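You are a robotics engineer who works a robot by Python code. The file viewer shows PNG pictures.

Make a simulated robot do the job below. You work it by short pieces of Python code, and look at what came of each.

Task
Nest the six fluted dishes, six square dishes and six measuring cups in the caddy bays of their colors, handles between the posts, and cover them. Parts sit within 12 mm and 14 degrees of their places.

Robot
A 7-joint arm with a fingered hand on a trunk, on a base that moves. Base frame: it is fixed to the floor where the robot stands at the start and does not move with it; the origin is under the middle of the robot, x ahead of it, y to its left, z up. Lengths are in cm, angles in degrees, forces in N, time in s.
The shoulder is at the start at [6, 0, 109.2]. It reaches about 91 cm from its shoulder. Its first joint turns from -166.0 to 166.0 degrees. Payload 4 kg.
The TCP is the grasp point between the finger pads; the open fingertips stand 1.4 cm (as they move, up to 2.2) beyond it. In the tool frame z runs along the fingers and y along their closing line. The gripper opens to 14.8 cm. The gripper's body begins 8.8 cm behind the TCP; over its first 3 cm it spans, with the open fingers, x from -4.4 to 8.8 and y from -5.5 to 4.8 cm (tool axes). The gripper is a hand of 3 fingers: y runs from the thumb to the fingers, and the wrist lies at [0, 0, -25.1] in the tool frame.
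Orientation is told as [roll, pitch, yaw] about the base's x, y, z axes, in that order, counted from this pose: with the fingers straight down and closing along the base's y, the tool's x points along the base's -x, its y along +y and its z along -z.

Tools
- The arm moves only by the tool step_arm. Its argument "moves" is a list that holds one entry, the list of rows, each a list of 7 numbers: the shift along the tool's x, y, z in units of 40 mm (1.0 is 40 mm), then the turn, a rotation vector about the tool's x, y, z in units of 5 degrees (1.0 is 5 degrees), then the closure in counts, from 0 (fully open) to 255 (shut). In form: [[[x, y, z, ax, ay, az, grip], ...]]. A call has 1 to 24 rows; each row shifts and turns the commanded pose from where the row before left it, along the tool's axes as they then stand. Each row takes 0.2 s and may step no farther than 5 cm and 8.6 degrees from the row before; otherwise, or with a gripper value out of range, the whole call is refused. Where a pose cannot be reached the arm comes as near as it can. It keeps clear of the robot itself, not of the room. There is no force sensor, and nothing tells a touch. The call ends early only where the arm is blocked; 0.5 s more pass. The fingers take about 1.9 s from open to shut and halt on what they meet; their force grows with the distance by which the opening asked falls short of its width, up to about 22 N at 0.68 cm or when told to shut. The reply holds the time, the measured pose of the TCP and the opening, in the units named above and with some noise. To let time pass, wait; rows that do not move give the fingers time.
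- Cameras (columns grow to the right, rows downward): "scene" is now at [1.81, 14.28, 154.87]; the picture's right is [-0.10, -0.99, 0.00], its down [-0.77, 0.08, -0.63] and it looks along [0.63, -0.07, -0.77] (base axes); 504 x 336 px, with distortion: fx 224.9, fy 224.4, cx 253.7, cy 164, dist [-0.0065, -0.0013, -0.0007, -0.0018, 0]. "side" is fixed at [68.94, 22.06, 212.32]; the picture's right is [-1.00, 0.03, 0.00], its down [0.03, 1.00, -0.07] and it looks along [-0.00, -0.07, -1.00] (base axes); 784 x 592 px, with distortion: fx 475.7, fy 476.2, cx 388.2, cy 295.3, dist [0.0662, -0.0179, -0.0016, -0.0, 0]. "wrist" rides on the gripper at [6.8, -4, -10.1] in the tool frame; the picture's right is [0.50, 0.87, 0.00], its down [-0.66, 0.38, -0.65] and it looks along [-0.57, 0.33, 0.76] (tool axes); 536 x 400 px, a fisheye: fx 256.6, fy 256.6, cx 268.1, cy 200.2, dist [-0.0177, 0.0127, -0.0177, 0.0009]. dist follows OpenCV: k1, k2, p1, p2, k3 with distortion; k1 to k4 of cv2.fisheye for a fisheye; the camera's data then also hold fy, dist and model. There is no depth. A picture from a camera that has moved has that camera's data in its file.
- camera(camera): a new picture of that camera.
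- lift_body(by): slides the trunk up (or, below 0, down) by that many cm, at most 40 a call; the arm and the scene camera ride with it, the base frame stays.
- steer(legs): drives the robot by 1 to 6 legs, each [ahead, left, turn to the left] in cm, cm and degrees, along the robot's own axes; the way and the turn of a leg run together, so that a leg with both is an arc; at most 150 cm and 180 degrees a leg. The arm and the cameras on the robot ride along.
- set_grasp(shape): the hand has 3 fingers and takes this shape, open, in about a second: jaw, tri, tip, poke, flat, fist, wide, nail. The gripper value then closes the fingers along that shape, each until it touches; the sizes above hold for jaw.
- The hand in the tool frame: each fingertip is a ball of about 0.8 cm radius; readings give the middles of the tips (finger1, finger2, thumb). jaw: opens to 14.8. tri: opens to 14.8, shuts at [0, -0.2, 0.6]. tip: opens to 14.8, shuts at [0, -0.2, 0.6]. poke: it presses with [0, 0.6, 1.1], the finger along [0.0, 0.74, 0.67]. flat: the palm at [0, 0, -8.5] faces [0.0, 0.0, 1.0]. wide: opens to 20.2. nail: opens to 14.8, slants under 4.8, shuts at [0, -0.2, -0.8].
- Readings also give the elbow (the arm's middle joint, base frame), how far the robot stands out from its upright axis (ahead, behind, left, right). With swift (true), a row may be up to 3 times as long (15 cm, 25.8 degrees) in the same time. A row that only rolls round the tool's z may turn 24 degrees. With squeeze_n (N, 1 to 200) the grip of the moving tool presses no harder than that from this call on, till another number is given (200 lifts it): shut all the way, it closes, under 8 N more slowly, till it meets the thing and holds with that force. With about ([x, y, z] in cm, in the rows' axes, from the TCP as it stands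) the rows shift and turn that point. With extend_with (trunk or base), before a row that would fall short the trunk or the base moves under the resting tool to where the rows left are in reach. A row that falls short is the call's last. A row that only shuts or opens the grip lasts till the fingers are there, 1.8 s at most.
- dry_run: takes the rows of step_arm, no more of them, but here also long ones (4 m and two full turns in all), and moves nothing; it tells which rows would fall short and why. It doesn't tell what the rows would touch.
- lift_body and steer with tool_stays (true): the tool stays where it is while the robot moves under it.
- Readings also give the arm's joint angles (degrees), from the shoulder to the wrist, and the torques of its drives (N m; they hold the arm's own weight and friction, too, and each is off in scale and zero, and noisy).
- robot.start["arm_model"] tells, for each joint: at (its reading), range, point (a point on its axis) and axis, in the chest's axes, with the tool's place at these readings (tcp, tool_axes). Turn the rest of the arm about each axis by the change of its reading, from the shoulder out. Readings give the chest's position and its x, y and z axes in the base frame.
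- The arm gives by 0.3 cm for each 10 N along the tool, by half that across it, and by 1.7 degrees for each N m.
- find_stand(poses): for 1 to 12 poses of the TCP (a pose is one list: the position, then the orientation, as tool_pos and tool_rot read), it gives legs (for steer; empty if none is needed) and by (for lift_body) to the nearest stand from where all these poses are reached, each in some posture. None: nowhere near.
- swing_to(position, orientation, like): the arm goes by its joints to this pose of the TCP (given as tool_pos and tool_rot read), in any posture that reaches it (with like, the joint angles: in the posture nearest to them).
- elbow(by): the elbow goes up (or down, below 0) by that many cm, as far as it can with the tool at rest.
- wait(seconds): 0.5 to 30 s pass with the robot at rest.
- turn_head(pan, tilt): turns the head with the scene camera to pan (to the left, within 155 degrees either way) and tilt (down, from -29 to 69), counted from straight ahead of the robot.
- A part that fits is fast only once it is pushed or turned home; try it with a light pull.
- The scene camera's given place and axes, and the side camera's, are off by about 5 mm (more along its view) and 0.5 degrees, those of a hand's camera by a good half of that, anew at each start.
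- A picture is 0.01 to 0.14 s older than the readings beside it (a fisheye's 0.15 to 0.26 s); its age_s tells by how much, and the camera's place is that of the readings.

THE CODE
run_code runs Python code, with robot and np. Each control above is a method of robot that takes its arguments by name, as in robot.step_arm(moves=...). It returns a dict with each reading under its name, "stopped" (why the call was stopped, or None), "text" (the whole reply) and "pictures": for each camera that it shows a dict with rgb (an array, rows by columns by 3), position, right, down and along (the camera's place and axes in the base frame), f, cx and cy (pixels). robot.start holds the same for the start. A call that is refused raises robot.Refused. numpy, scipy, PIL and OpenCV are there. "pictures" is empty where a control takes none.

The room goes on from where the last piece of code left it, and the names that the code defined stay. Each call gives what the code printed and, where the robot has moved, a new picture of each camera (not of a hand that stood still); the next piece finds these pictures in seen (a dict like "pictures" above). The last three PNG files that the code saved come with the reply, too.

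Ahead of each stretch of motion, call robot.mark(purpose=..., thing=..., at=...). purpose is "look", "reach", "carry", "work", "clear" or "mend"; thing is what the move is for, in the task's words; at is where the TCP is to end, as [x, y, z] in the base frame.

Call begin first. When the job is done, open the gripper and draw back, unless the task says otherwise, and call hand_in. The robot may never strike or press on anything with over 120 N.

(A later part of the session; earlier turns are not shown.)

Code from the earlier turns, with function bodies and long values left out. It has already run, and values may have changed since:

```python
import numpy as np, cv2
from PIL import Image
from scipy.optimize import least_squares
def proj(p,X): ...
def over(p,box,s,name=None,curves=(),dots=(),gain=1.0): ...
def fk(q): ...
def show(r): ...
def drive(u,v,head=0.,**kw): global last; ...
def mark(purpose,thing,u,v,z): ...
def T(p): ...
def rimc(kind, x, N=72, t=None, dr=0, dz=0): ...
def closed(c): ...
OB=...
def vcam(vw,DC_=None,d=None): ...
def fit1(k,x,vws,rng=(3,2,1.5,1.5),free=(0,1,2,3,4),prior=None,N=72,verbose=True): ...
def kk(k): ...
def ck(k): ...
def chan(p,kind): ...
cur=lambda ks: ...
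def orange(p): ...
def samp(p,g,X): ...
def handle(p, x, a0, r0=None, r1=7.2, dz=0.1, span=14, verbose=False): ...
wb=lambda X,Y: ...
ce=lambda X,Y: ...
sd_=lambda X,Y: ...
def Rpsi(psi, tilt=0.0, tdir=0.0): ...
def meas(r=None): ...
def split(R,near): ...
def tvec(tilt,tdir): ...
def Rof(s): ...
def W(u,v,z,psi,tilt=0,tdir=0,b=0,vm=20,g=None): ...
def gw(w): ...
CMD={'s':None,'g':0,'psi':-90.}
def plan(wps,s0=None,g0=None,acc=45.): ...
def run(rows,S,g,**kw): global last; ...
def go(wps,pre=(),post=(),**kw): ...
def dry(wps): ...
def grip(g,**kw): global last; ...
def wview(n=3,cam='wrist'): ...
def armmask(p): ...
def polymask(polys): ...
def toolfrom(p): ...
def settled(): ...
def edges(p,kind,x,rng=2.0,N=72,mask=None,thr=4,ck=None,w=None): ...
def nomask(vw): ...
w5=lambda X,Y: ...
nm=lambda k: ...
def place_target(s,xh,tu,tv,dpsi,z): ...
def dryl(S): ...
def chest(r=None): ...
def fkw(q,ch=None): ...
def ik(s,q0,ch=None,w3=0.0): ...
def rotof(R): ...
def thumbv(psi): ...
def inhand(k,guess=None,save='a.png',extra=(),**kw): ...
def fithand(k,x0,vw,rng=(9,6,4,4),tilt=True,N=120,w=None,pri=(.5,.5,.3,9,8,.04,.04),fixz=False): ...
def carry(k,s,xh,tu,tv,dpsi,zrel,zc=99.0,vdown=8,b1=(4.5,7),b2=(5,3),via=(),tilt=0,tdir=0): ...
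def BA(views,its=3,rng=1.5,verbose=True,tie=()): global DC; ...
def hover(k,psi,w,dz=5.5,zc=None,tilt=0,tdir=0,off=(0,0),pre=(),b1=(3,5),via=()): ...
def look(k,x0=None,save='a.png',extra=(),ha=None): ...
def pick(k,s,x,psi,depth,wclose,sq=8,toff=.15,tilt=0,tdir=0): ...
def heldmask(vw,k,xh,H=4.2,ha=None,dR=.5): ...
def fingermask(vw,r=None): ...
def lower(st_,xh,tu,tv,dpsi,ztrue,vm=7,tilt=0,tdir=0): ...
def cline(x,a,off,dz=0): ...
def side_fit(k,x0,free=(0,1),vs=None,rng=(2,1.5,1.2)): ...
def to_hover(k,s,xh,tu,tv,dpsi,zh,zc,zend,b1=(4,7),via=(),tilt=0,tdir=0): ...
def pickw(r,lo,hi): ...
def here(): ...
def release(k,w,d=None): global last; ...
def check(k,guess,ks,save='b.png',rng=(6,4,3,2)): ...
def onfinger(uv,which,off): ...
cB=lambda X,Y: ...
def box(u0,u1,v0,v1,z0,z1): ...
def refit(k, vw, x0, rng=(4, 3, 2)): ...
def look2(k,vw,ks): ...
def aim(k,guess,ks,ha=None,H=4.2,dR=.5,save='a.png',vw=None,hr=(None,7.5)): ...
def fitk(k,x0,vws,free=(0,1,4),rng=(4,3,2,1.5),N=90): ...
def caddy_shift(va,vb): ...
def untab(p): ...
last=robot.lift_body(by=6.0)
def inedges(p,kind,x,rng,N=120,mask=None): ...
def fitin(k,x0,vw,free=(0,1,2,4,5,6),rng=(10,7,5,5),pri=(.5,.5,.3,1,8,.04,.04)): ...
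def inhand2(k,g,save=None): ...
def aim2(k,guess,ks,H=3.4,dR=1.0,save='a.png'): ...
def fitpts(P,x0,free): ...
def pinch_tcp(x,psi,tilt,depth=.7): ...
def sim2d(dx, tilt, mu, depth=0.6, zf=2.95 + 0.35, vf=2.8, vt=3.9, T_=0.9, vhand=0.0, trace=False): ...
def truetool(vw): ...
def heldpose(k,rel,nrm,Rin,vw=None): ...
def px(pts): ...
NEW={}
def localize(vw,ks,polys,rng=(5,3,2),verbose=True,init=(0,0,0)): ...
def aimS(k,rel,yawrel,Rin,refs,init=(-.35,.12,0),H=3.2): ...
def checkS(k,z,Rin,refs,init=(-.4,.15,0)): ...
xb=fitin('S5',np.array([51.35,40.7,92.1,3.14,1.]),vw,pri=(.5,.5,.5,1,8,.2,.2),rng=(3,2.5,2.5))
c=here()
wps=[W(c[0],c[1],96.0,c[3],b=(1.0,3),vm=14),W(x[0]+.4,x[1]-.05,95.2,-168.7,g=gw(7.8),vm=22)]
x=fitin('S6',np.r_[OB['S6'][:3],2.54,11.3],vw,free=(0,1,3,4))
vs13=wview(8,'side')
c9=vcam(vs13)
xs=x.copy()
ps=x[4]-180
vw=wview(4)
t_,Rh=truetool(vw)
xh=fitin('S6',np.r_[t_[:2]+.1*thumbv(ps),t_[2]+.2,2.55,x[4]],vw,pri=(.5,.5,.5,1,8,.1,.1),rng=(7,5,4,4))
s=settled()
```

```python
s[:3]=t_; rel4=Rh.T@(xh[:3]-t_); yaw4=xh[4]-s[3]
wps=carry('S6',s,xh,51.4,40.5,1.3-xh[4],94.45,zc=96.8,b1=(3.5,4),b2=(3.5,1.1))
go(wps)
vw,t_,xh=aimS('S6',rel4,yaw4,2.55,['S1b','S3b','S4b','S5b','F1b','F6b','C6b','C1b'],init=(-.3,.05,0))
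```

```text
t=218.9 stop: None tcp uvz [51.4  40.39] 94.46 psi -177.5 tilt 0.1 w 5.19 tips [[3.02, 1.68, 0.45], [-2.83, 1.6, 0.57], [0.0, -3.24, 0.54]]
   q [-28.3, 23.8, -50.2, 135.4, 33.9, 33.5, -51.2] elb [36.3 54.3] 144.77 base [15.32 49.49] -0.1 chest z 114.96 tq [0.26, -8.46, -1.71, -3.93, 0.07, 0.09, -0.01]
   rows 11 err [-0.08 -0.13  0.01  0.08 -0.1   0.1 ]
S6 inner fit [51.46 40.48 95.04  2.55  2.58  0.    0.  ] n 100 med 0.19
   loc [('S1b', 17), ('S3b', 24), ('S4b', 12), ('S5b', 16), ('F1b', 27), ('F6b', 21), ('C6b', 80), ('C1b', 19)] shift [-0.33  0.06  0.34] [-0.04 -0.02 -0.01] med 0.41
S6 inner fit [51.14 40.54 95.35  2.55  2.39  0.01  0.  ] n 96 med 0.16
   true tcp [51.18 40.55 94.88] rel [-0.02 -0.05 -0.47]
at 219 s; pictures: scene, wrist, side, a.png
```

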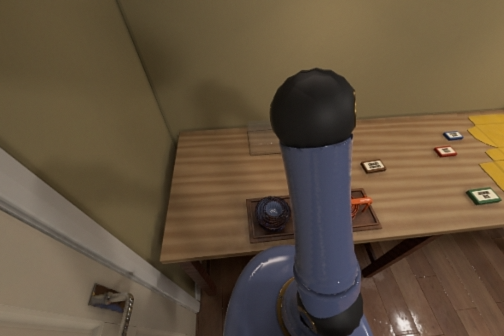

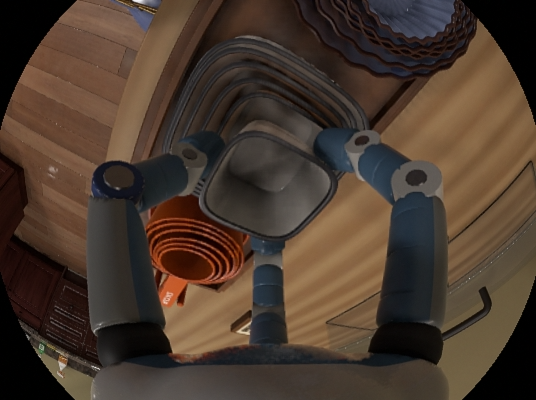

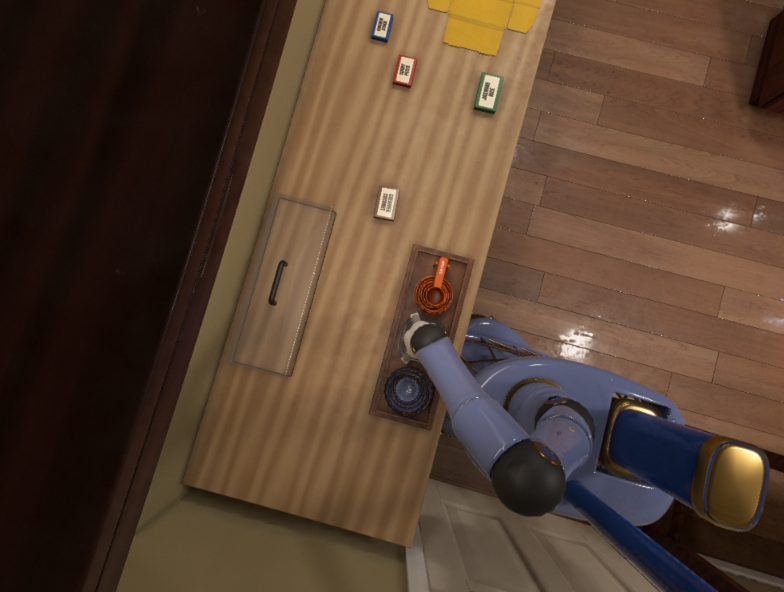

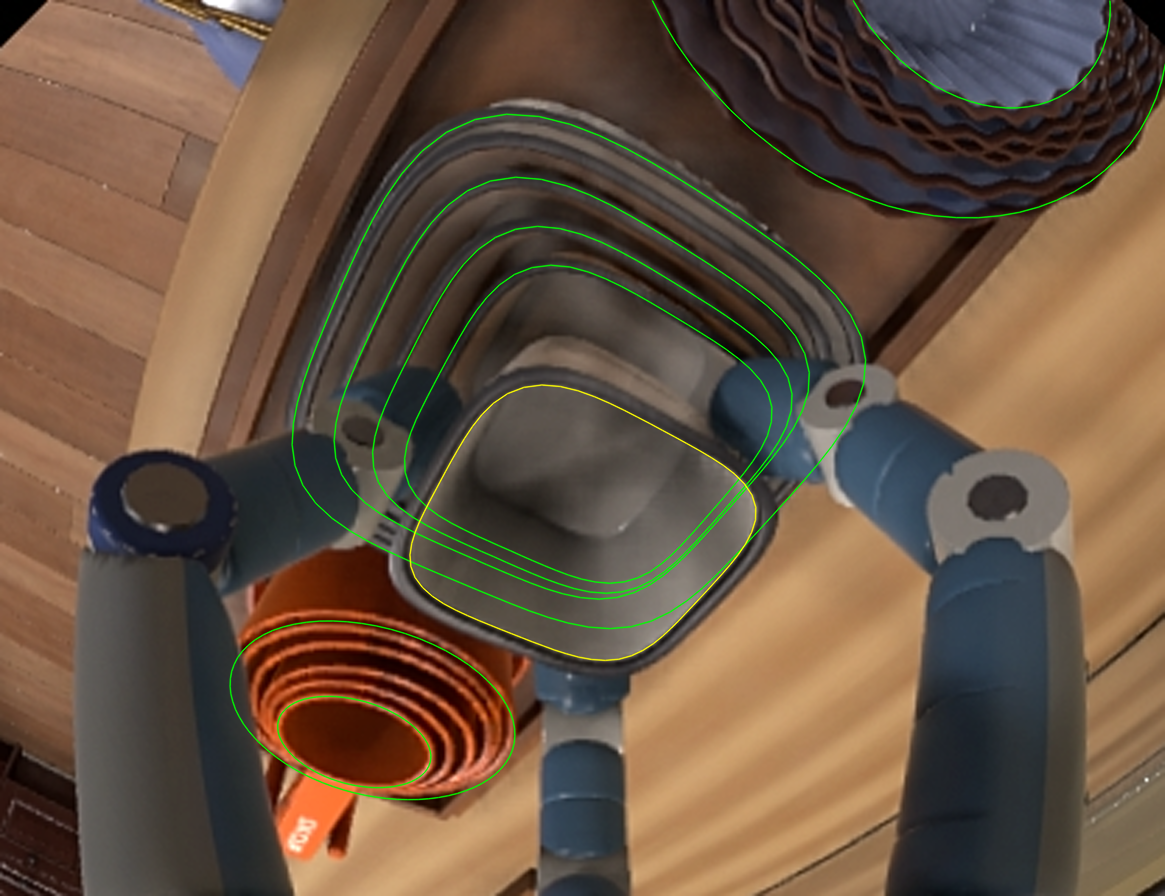

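```python
release('S6',7.2,d=[.03,0,-.55,-1])
vw=wview(4); localize(vw,['S1b','S3b','S4b','S5b','F1b','F6b','C6b','C1b'],fingermask(vw),init=(-.3,.05,.2))
xb=fitin('S6',np.array([51.2,40.55,92.25,2.55,1.]),vw,pri=(.5,.5,.5,1,8,.2,.2),rng=(4,3,2.5))
over(vcam(vw),(110,0,420,290),3.6,'a.png',[(closed(rimc('S',xb)),(255,255,0))],gain=1.3)
```

```text
t=220.4 stop: None tcp uvz [51.3  40.39] 94.04 psi -178.5 tilt 0.2 w 7.34 tips [[3.91, 2.27, 0.47], [-3.86, 2.37, 0.57], [0.05, -4.26, 0.53]]
   q [-27.3, 24.3, -49.3, 135.6, 35.3, 33.0, -51.6] elb [36.8 54.3] 144.67 base [15.32 49.49] -0.1 chest z 114.95 tq [-0.26, -7.86, -0.56, -3.42, 0.26, 0.16, -0.02]
   rows 2 err [-0.2  -0.12  0.14  0.08  0.2  -0.09]
   loc [('S1b', 48), ('S3b', 30), ('S4b', 35), ('S5b', 26), ('F1b', 21), ('F6b', 5), ('C6b', 40), ('C1b', 56)] shift [-0.3   0.09  0.25] [-0.14 -0.16  0.11] med 0.73
S6 inner fit [51.14 41.31 93.26  2.55 -6.54  0.1  -0.01] n 86 med 0.13
at 221 s; pictures: scene, wrist, side, a.png
```

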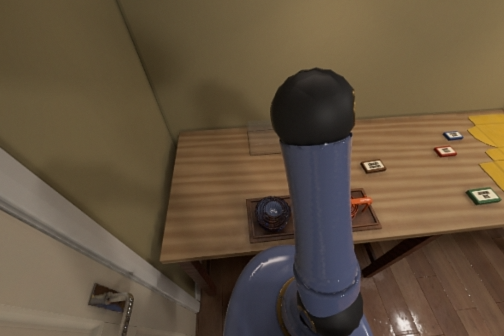

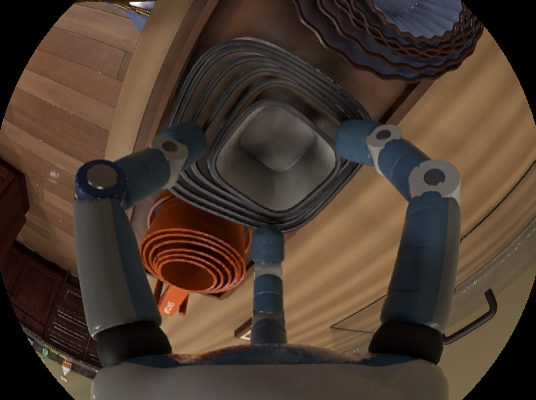

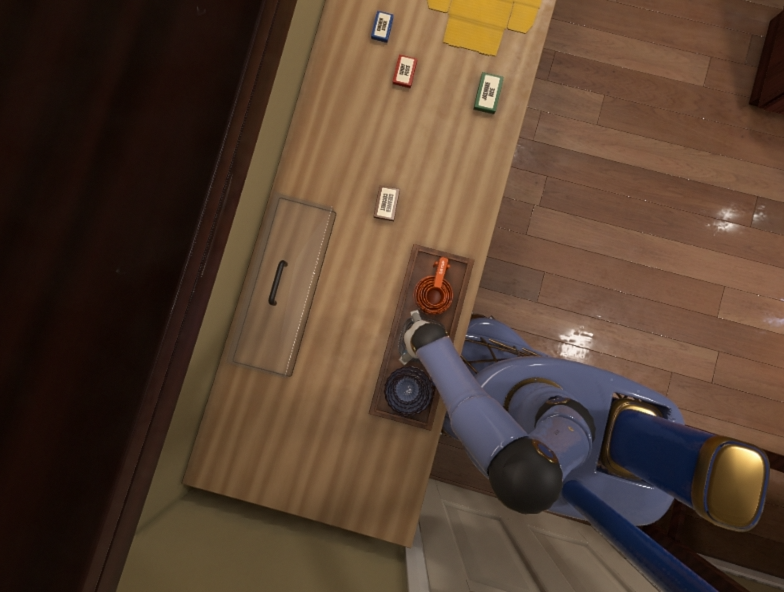

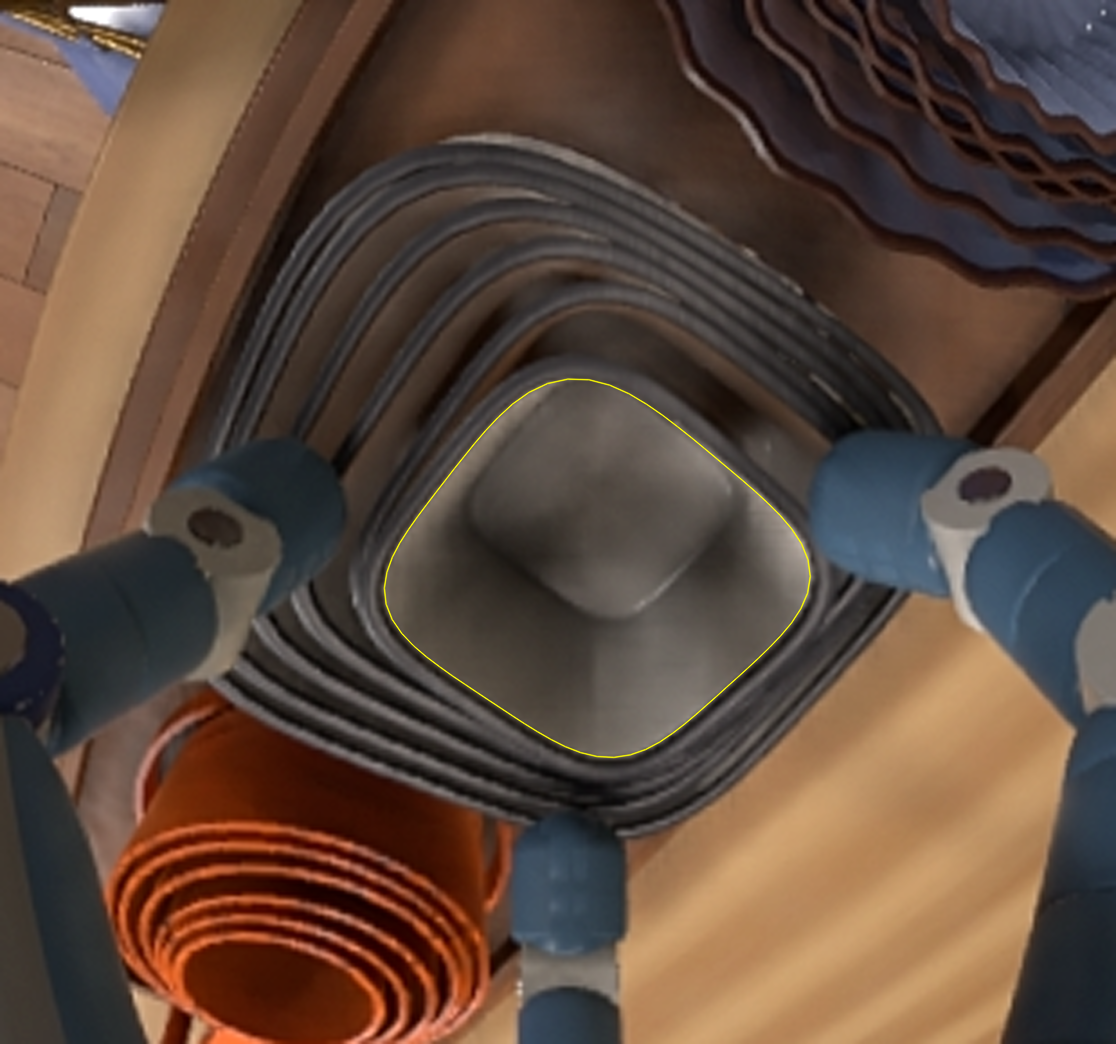

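```python
vw=wview(6); localize(vw,['S1b','F1b','F6b','C6b','C1b'],fingermask(vw),init=(-.3,.05,.2))
print(truetool(vw)[0].round(2))
over(vcam(vw),(150,25,390,245),5,'b.png',[],gain=2.0)
over(vcam(vw),(110,0,420,290),3.6,'a.png',cur(['S1b','S2b','S3b','S4b','S5b','F1b','C6b','C1b']),gain=1.6)
print(last['text'])
```

```text
loc [('S1b', 52), ('F1b', 22), ('F6b', 10), ('C6b', 41), ('C1b', 59)] shift [-0.33  0.1   0.21] [-0.08 -0.19  0.21] med 0.67
[51.16 40.46 94.31]
time_s: 220.4
tool_pos: [60.66, 24.16, 94.04]
tool_rot: [0.1, 0.2, -105.0]
grip_width: 7.34
shape: jaw
fingertips: [[3.91, 2.27, 0.47], [-3.86, 2.37, 0.57], [0.05, -4.26, 0.53]]
joint angles: [-27.3, 24.3, -49.3, 135.6, 35.3, 33.0, -51.6]
joint torques: [-0.26, -7.86, -0.56, -3.42, 0.26, 0.16, -0.02]
elbow: [50.68, 41.59, 144.67]
joints allow a turn about the tool's z of: [260.0, -220.0]
trunk travel left (down, up): [-58.5, 0.5]
robot x, y, heading: [28.74, 43.1, -16.6]
stands out: [41.8, 32.1, 32.7, 30.4]
chest position: [28.64, 43.0, 114.95]
chest axes: [[0.9584, -0.2853, 0.0002], [0.2853, 0.9584, 0.0001], [-0.0002, 0.0, 1.0]]
head pan, tilt: [-6.0, 50.6]
at 221 s; pictures: b.png, a.png
```

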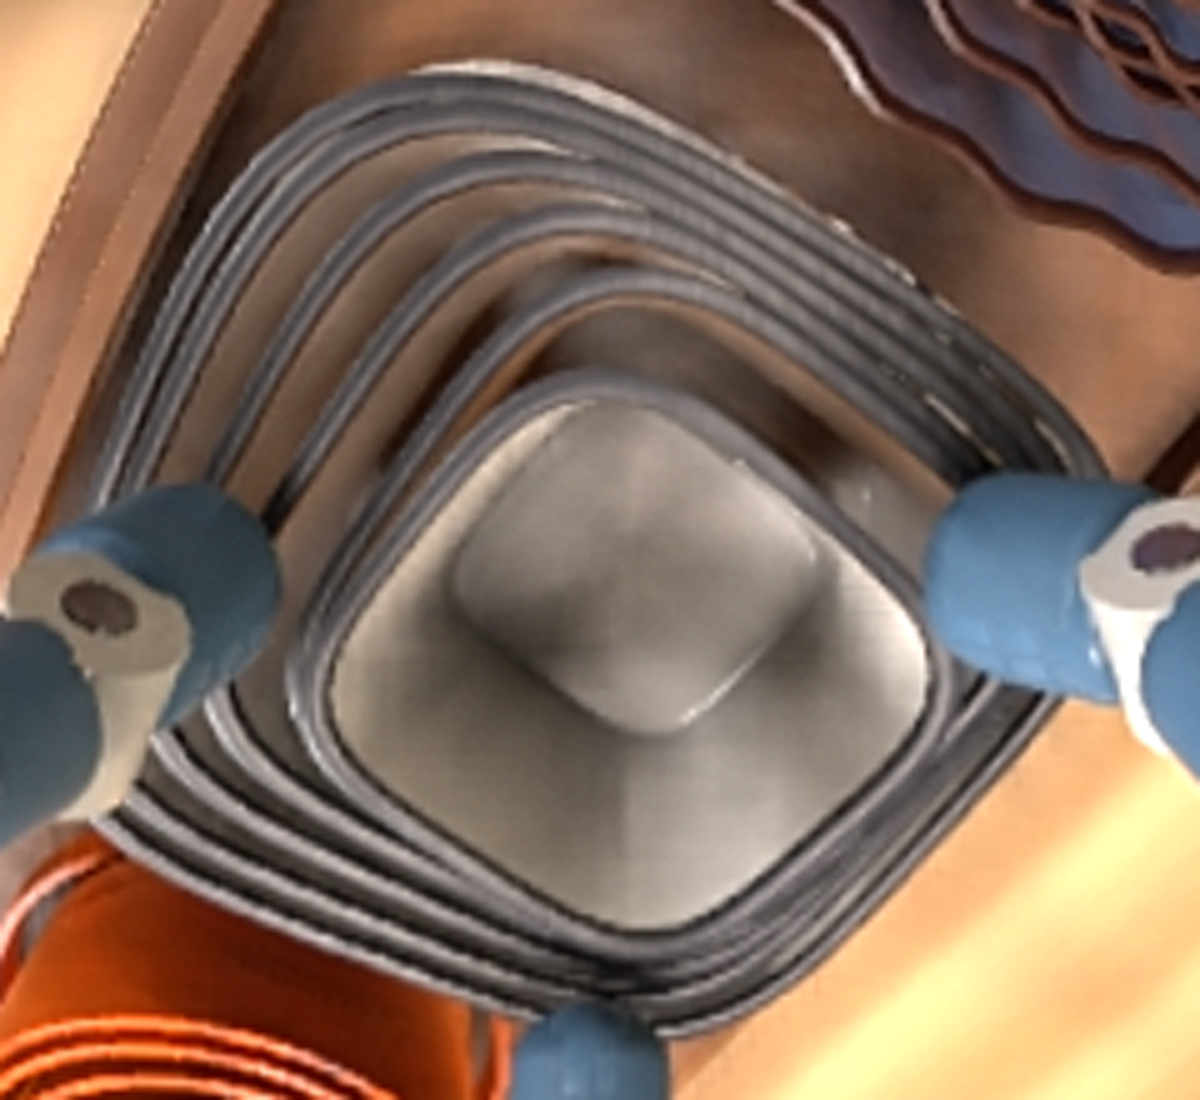

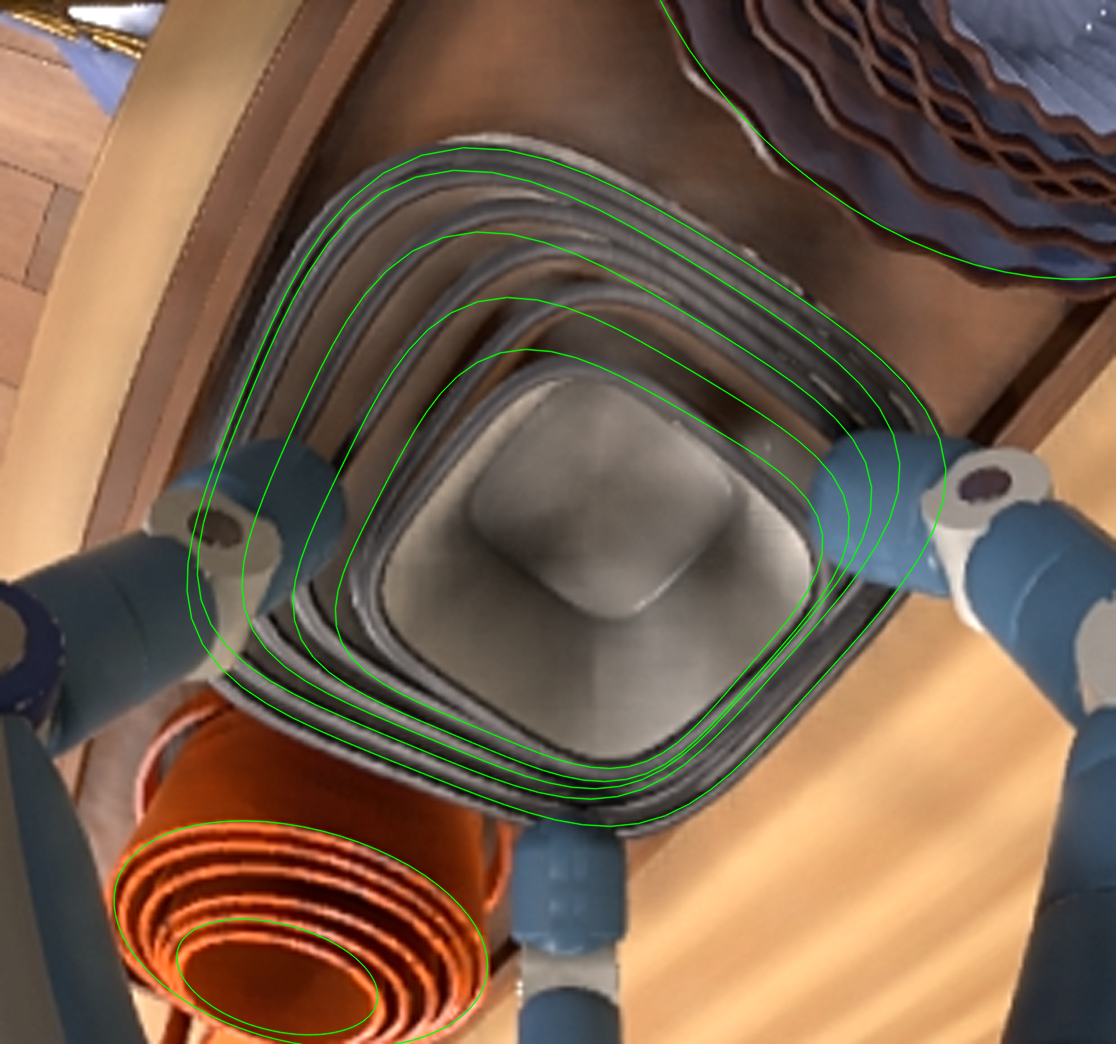

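```python
c=vcam(vw)
def px(pts,o=(150,25),sc=5): return np.array(pts,float)/sc+o-.4
def fitpts(P,x0,free,kind='F'):
    x=np.r_[x0[:5],0,0].astype(float); x[4]+=1e-3; x[5:]+=1e-3
    def f(y):
        xx=x.copy(); xx[free]=y; uv=proj(c,rimc(kind,xx,N=720)); d=np.roll(uv,-1,0)-np.roll(uv,1,0); n=np.c_[d[:,1],-d[:,0]]/np.linalg.norm(d,axis=1)[:,None]
        j=np.linalg.norm(uv[None]-P[:,None],axis=2).argmin(1); return np.sum((uv[j]-P)*n[j],1)
    y0=x[free].copy(); s_=least_squares(lambda z:f(y0+z-1),np.ones(len(free)),diff_step=1e-4); x[free]=y0+s_.x-1; return x,np.sqrt(np.mean(s_.fun**2))
Q={'S1b':px([(115,470),(170,320),(240,200),(330,120),(430,88),(520,92),(620,130),(740,190),(860,265),(980,350),(1070,440),(110,830),(230,900),(370,965),(500,1020),(690,1025),(800,965),(920,850),(1030,730)]),
'S2b':px([(140,470),(195,330),(265,205),(350,140),(440,115),(540,120),(650,170),(780,245),(900,325),(1010,415),(140,805),(260,875),(400,940),(530,995),(700,1005),(800,945),(920,825)]),
'S3b':px([(220,470),(280,360),(350,260),(430,190),(520,163),(610,175),(720,235),(840,315),(950,400),(175,755),(260,825),(380,890),(500,950)]),
'S4b':px([(285,500),(340,410),(410,315),(490,240),(570,215),(660,225),(760,285),(870,365),(960,440),(220,715),(270,775),(370,845),(470,900)]),
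'S5b':px([(330,580),(390,480),(460,385),(540,310),(630,282),(720,297),(810,355),(890,420),(950,470),(298,660),(305,730),(360,800)])}
for k,P in Q.items():
    for free in ([0,1,4],[0,1,2,4],[0,1,2,4,5,6]):
        x,r=fitpts(P,OB[k],free,'S'); print(k,free,x.round(2),round(r,2))
        if free==[0,1,4]: NEW[k]=x
xb=fitin('S6',xb,vw,pri=(.5,.5,.5,1,8,.2,.2),rng=(4,3,2.5))
t_,Rh=truetool(vw); print([(t_+Rh@np.array(f_)).round(2) for f_ in last['fingertips']])
over(c,(150,25,390,245),5,'a.png',[closed(rimc('S',NEW[k])) for k in Q]+[(closed(rimc('S',xb)),(255,255,0))],gain=2.0)
```

```text
S1b [0, 1, 4] [50.86 40.39 91.27  5.52  1.5   0.    0.  ] 1.57
S1b [0, 1, 2, 4] [50.83 40.44 91.52  5.52  0.84  0.    0.  ] 0.7
S1b [0, 1, 2, 4, 5, 6] [50.85 40.45 91.52  5.52  0.83 -0.01 -0.  ] 0.67
S2b [0, 1, 4] [50.67 40.72 91.51  4.94  2.94  0.    0.  ] 3.06
S2b [0, 1, 2, 4] [50.63 40.85 92.05  4.94  1.06  0.    0.  ] 1.01
S2b [0, 1, 2, 4, 5, 6] [50.58 40.83 92.07  4.94  1.02  0.04  0.03] 0.46
S3b [0, 1, 4] [50.84 40.96 91.64  4.39 -3.35  0.    0.  ] 2.14
S3b [0, 1, 2, 4] [50.9  41.12 92.18  4.39 -2.85  0.    0.  ] 0.39
S3b [0, 1, 2, 4, 5, 6] [50.9  41.12 92.21  4.39 -2.36  0.04 -0.  ] 0.22
S4b [0, 1, 4] [51.05 41.29 91.92  3.81 -3.73  0.    0.  ] 3.13
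S4b [0, 1, 2, 4] [51.07 41.55 92.77  3.81 -4.4   0.    0.  ] 0.45
S4b [0, 1, 2, 4, 5, 6] [51.09 41.52 92.71  3.81 -4.17  0.03 -0.02] 0.3
S5b [0, 1, 4] [51.41 41.52 92.05  3.31 -1.63  0.    0.  ] 2.9
S5b [0, 1, 2, 4] [51.36 41.8  93.13  3.31 -3.58  0.    0.  ] 0.6
S5b [0, 1, 2, 4, 5, 6] [51.35 41.94 94.09  3.31 -3.57  0.26  0.05] 0.32
S6 inner fit [51.11 41.34 93.26  2.55 -6.34  0.09 -0.01] n 112 med 0.03
[array([53.33, 44.42, 93.86]), array([53.63, 36.66, 93.74]), array([46.9 , 40.4 , 93.77])]
at 221 s; pictures: a.png
```

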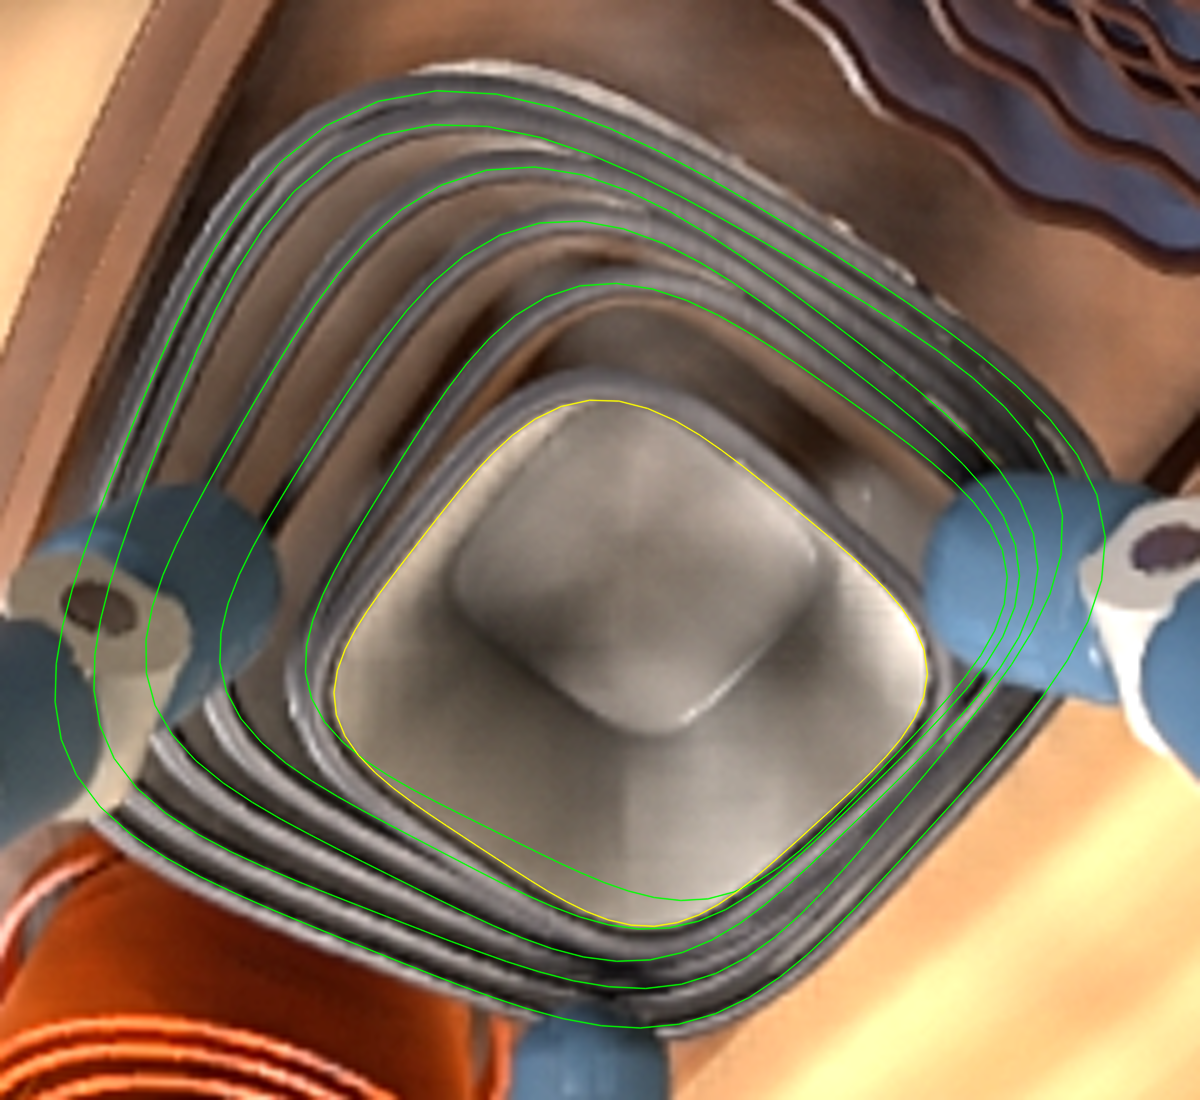

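```python
c=CMD['s'].copy(); mark('mend',nm('S6'),c[0]-.6,c[1]-1.0,c[2]-.2)
go([W(c[0]-.55,c[1]-1.0,c[2]-.15,c[3],vm=2.5)])
vw=wview(6); localize(vw,['S1b','F1b','F6b','C6b','C1b'],fingermask(vw),init=(-.3,.05,.2))
print(truetool(vw)[0].round(2))
xb=fitin('S6',np.array([50.7,40.5,92.8,2.55,-6,.03,0]),vw,pri=(.5,.5,.5,1,8,.2,.2),rng=(8,5,3,2.5))
over(vcam(vw),(150,25,390,245),5,'b.png',[(closed(rimc('S',xb)),(255,255,0))],gain=2.0)
over(vcam(vw),(110,0,420,290),3.6,'a.png',cur(['S1b','F1b','C6b','C1b']),gain=1.6)
```

```text
t=221.7 stop: None tcp uvz [50.86 39.62] 94.08 psi -178.6 tilt 0.8 w 7.59 tips [[4.45, 2.57, 0.51], [-3.9, 2.24, 0.63], [0.05, -4.26, 0.53]]
   q [-24.9, 23.9, -48.7, 136.1, 35.8, 32.6, -54.0] elb [36.8 53.5] 144.66 base [15.33 49.49] -0.1 chest z 114.96 tq [0.19, -5.95, -1.45, -1.16, -0.5, -0.07, 0.0]
   rows 3 err [-0.09  0.1   0.33 -0.02  0.51 -0.59]
   loc [('S1b', 30), ('F1b', 14), ('F6b', 10), ('C6b', 36), ('C1b', 46)] shift [-0.4   0.29  0.24] [ 0.02  0.01 -0.01] med 0.74
[50.63 39.92 94.13]
S6 inner fit [ 50.46  41.63  94.21   2.55 -11.85  -0.15  -0.02] n 105 med 0.24
at 222 s; pictures: scene, wrist, side, b.png, a.png
```

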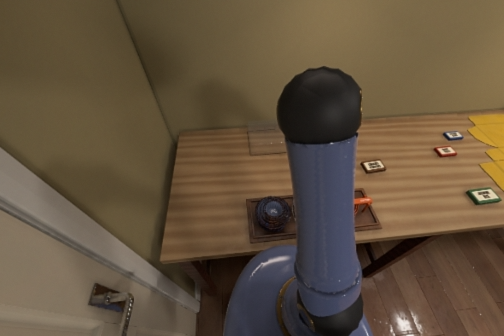

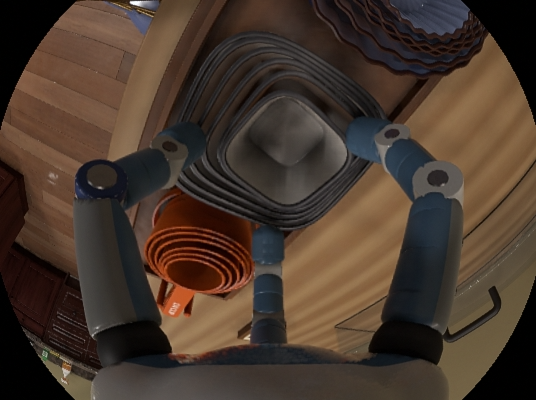

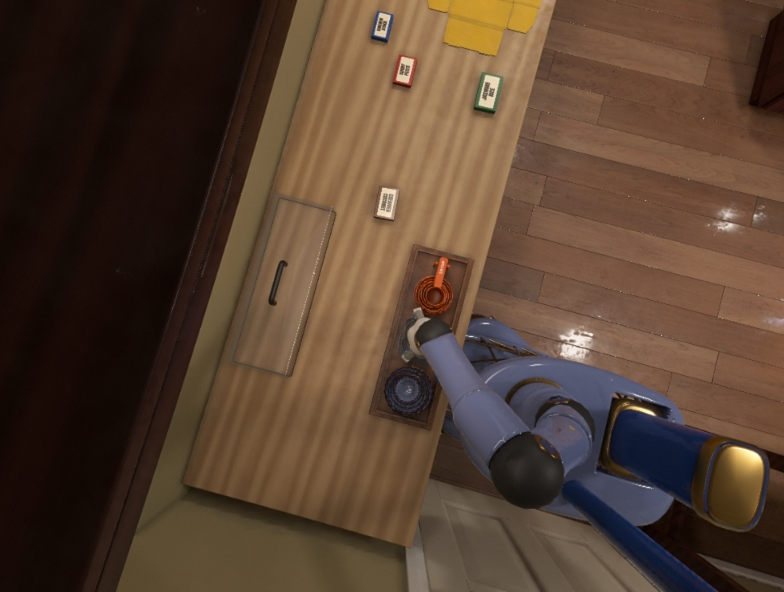

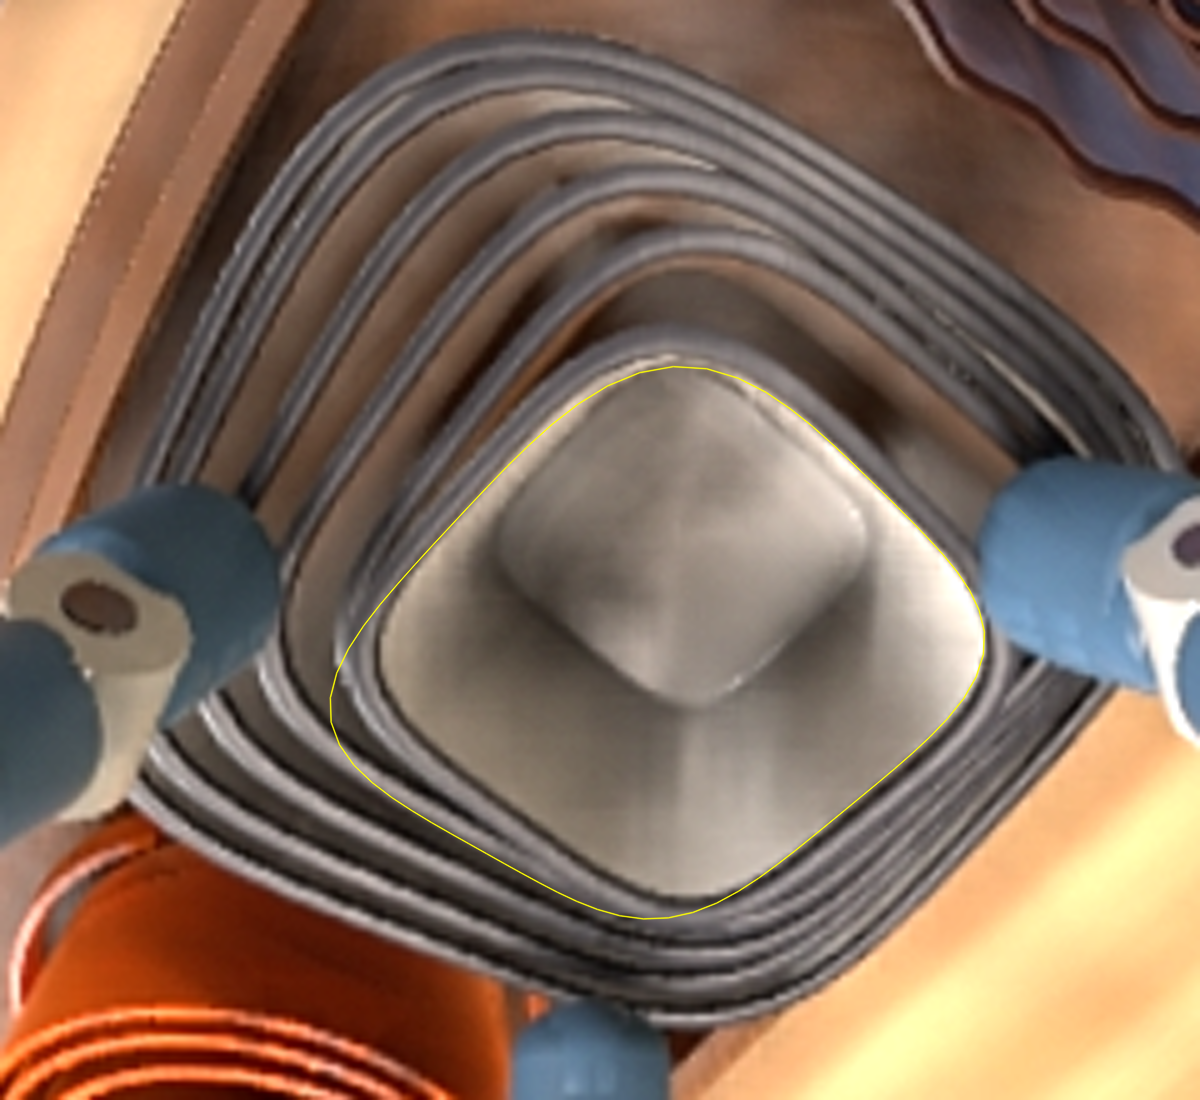

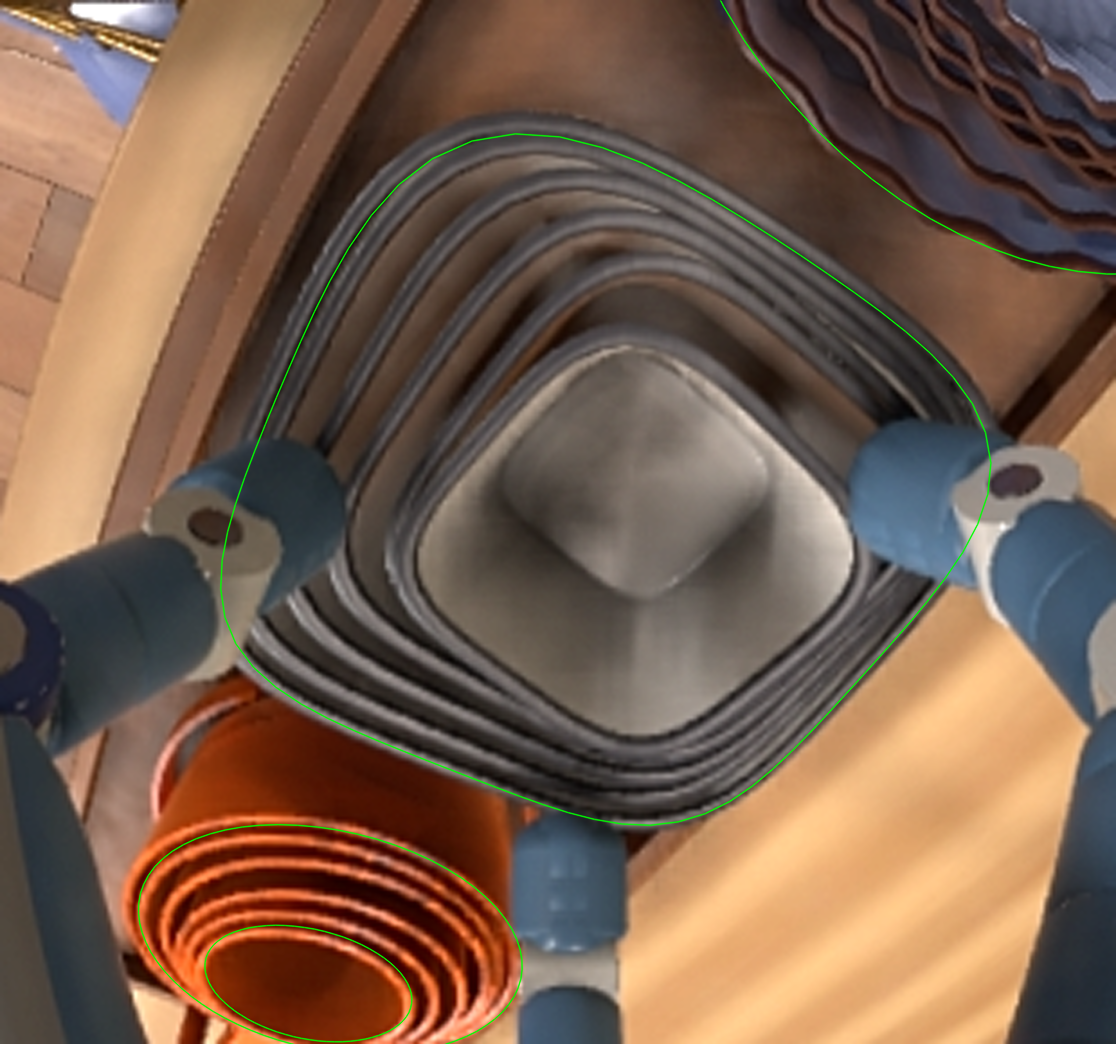

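```python
c=CMD['s'].copy(); mark('mend',nm('S6'),c[0],c[1],96.2)
go([W(c[0],c[1],96.2,c[3],vm=5)])
vw=wview(6); localize(vw,['S1b','F1b','F6b','C6b','C1b'],fingermask(vw),init=(-.3,.05,.2))
print(truetool(vw)[0].round(2))
xb=fitin('S6',np.array([51.0,41.0,92.3,2.55,-6,0,0]),vw,pri=(.5,.5,.5,1,8,.2,.2),rng=(6,4,3,2.5))
over(vcam(vw),(150,5,390,225),5,'b.png',[(closed(rimc('S',xb)),(255,255,0))],gain=2.0)
over(vcam(vw),(110,0,420,290),3.6,'a.png',cur(['S1b','F1b','F6b','C6b','C1b']),gain=1.6)
```

```text
t=222.7 stop: None tcp uvz [50.9  39.45] 96.11 psi -178.5 tilt 0.2 w 7.21 tips [[3.79, 2.25, 0.59], [-3.9, 2.24, 0.63], [0.05, -4.26, 0.53]]
   q [-31.3, 21.5, -55.4, 135.4, 30.8, 35.9, -49.4] elb [35.  54.5] 145.49 base [15.32 49.49] -0.1 chest z 114.97 tq [0.14, -6.96, -1.52, -4.28, 0.0, 0.04, 0.03]
   rows 3 err [-0.05 -0.07 -0.09  0.08 -0.09 -0.2 ]
   loc [('S1b', 69), ('F1b', 18), ('F6b', 17), ('C6b', 41), ('C1b', 42)] shift [-0.4   0.21  0.13] [-0.03 -0.02  0.02] med 0.62
[50.52 39.92 96.3 ]
S6 inner fit [ 50.57  41.3   93.04   2.55 -10.35   0.03  -0.  ] n 99 med 0.07
at 223 s; pictures: scene, wrist, side, b.png, a.png
```

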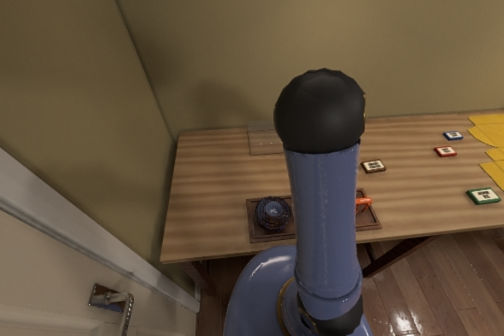

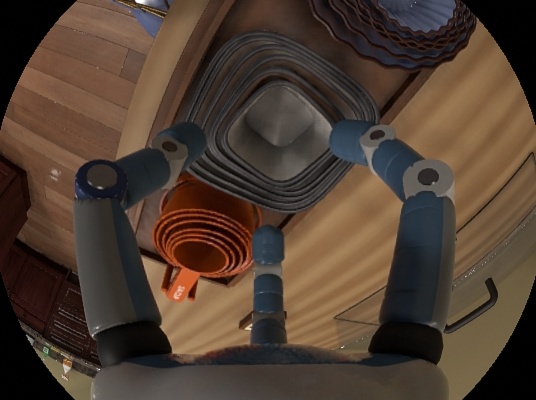

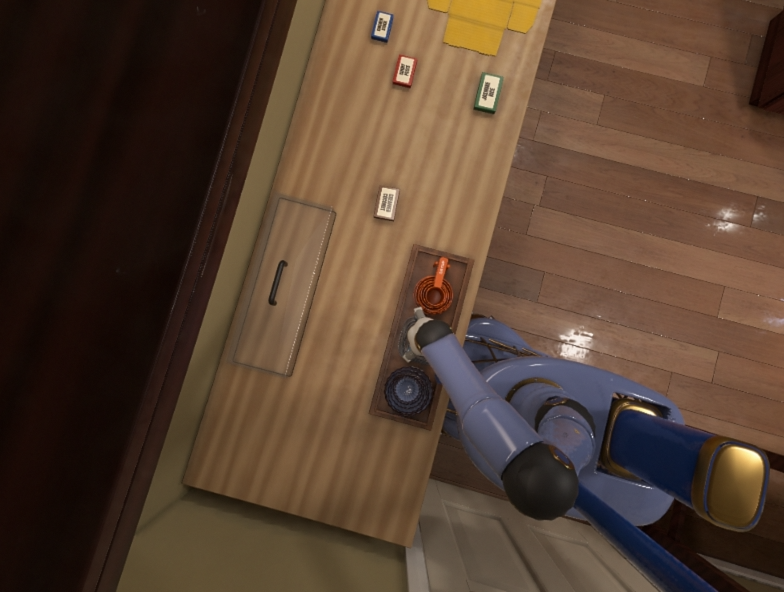

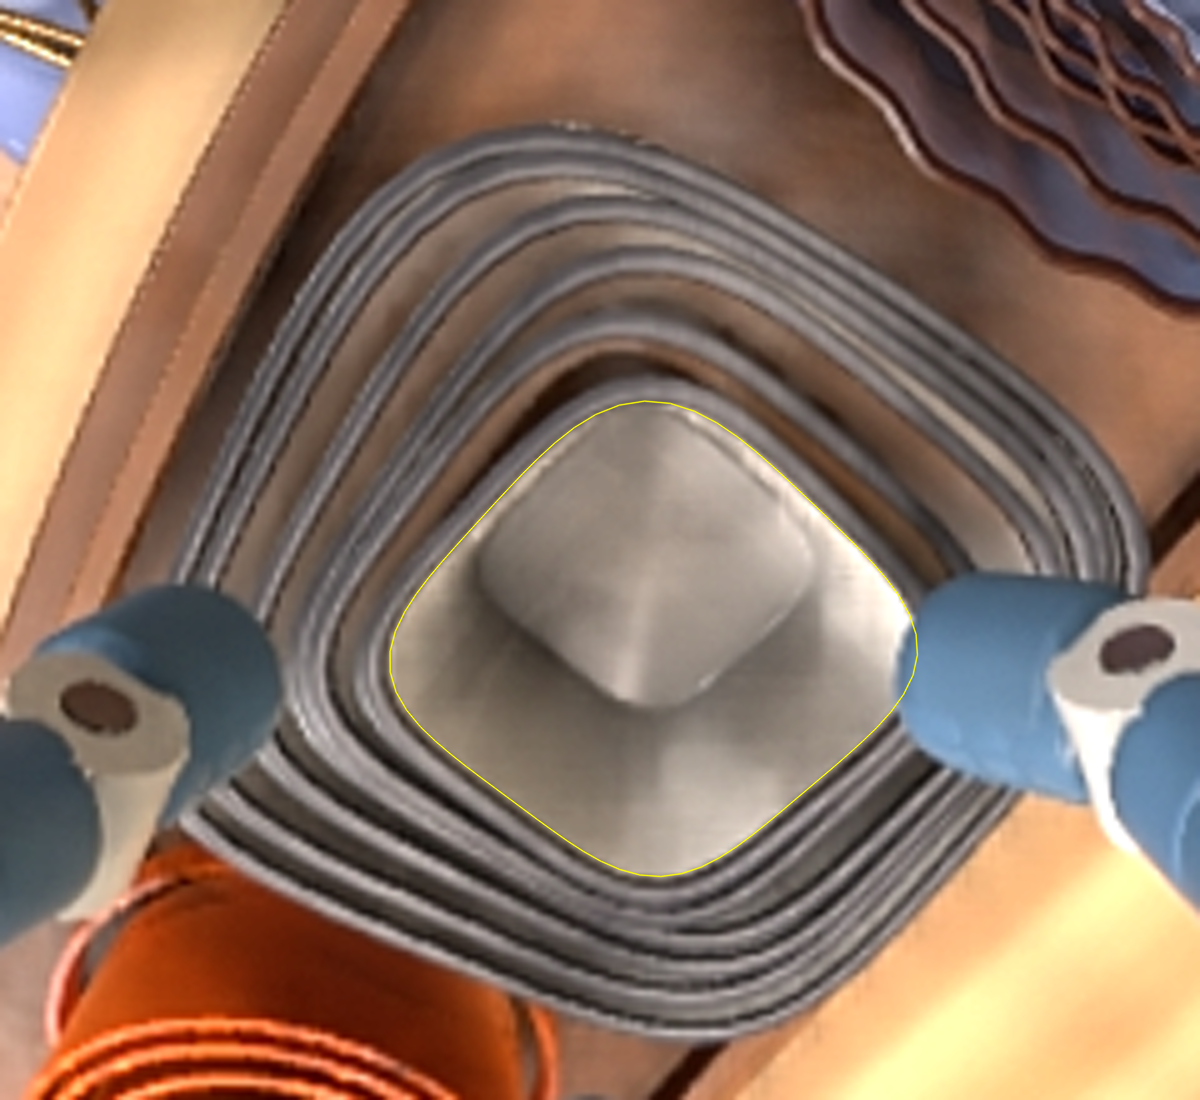

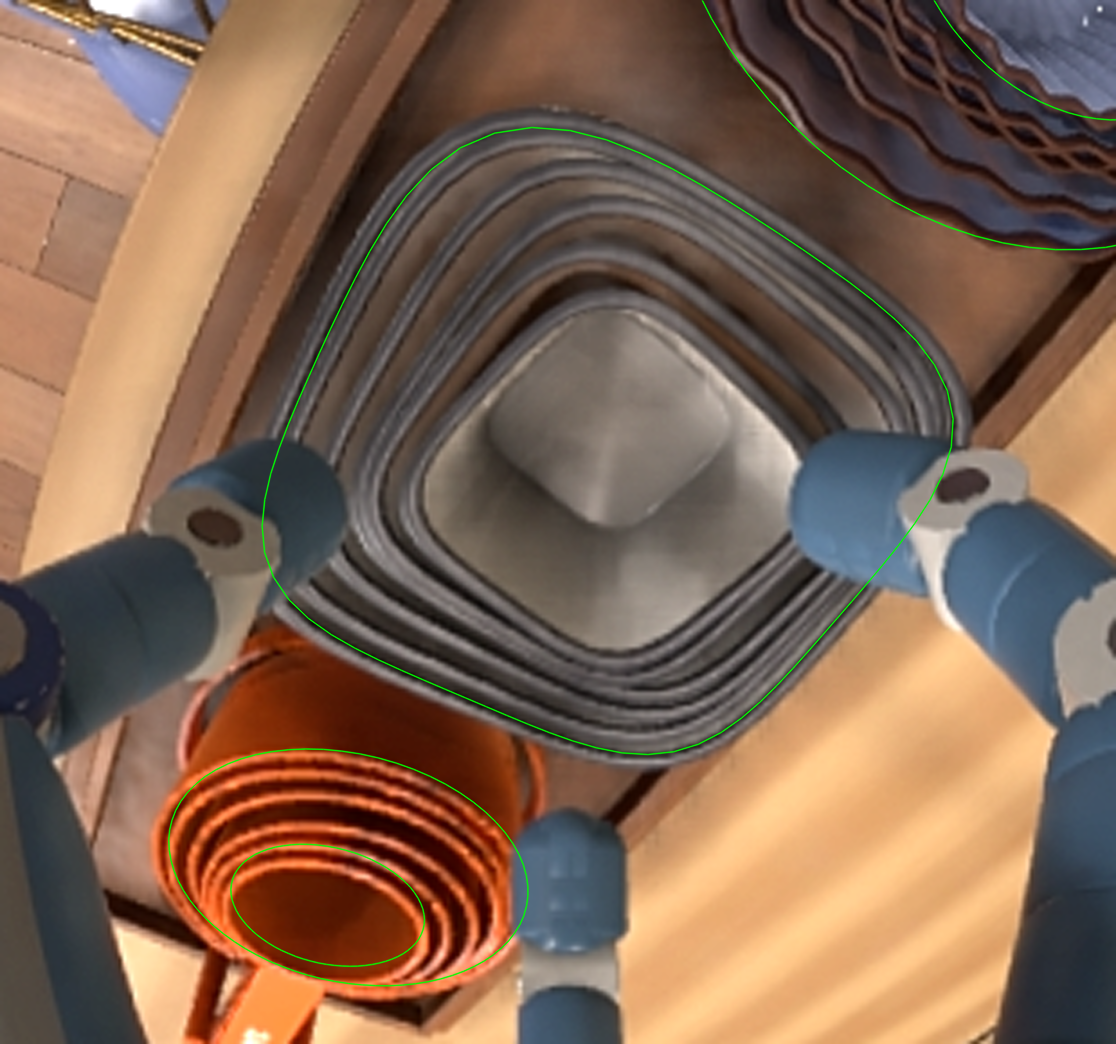

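```python
Image.fromarray(cv2.resize(np.clip(vw['p']['rgb'][130:330,120:320]*1.7,0,255).astype(np.uint8),None,fx=6,fy=6,interpolation=cv2.INTER_CUBIC)).save('a.png')
over(vcam(vw),(150,5,390,225),5,'b.png',[],gain=2.0)
res=[]
for dz in (-.6,-.3,0,.3):
    for dv in (-.2,.1):
        localize(vw,['F1b','F6b','C6b','C1b','C3b'],fingermask(vw),init=(-.3,dv,dz))
print(toolfrom(vw['p'])[0].round(2))
```

```text
loc [('F1b', 28), ('F6b', 15), ('C6b', 38), ('C1b', 49), ('C3b', 74)] shift [-0.45 -0.04 -0.2 ] [-0.05 -0.07  0.04] med 0.64
   loc [('F1b', 26), ('F6b', 14), ('C6b', 78), ('C1b', 11), ('C3b', 40)] shift [-0.34  0.04 -0.55] [-0.03 -0.   -0.11] med 0.38
   loc [('F1b', 29), ('F6b', 14), ('C6b', 38), ('C1b', 50), ('C3b', 72)] shift [-0.45 -0.03 -0.19] [-0.03 -0.07  0.04] med 0.63
   loc [('F1b', 29), ('F6b', 15), ('C6b', 36), ('C1b', 51), ('C3b', 69)] shift [-0.45 -0.02 -0.2 ] [-0.02 -0.07  0.04] med 0.63
   loc [('F1b', 28), ('F6b', 15), ('C6b', 41), ('C1b', 48), ('C3b', 71)] shift [-0.46 -0.03 -0.19] [-0.03 -0.08  0.04] med 0.62
   loc [('F1b', 28), ('F6b', 14), ('C6b', 40), ('C1b', 54), ('C3b', 74)] shift [-0.45 -0.02 -0.19] [-0.01 -0.07  0.05] med 0.67
   loc [('F1b', 13), ('C6b', 35), ('C1b', 25), ('C3b', 45)] shift [-0.15 -0.2   0.2 ] [-0.02  0.01  0.03] med 0.63
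   loc [('F1b', 28), ('F6b', 15), ('C6b', 39), ('C1b', 49), ('C3b', 76)] shift [-0.46 -0.03 -0.19] [-0.02 -0.07  0.04] med 0.62
[50.92 39.71 96.17]
at 223 s; pictures: a.png, b.png
```

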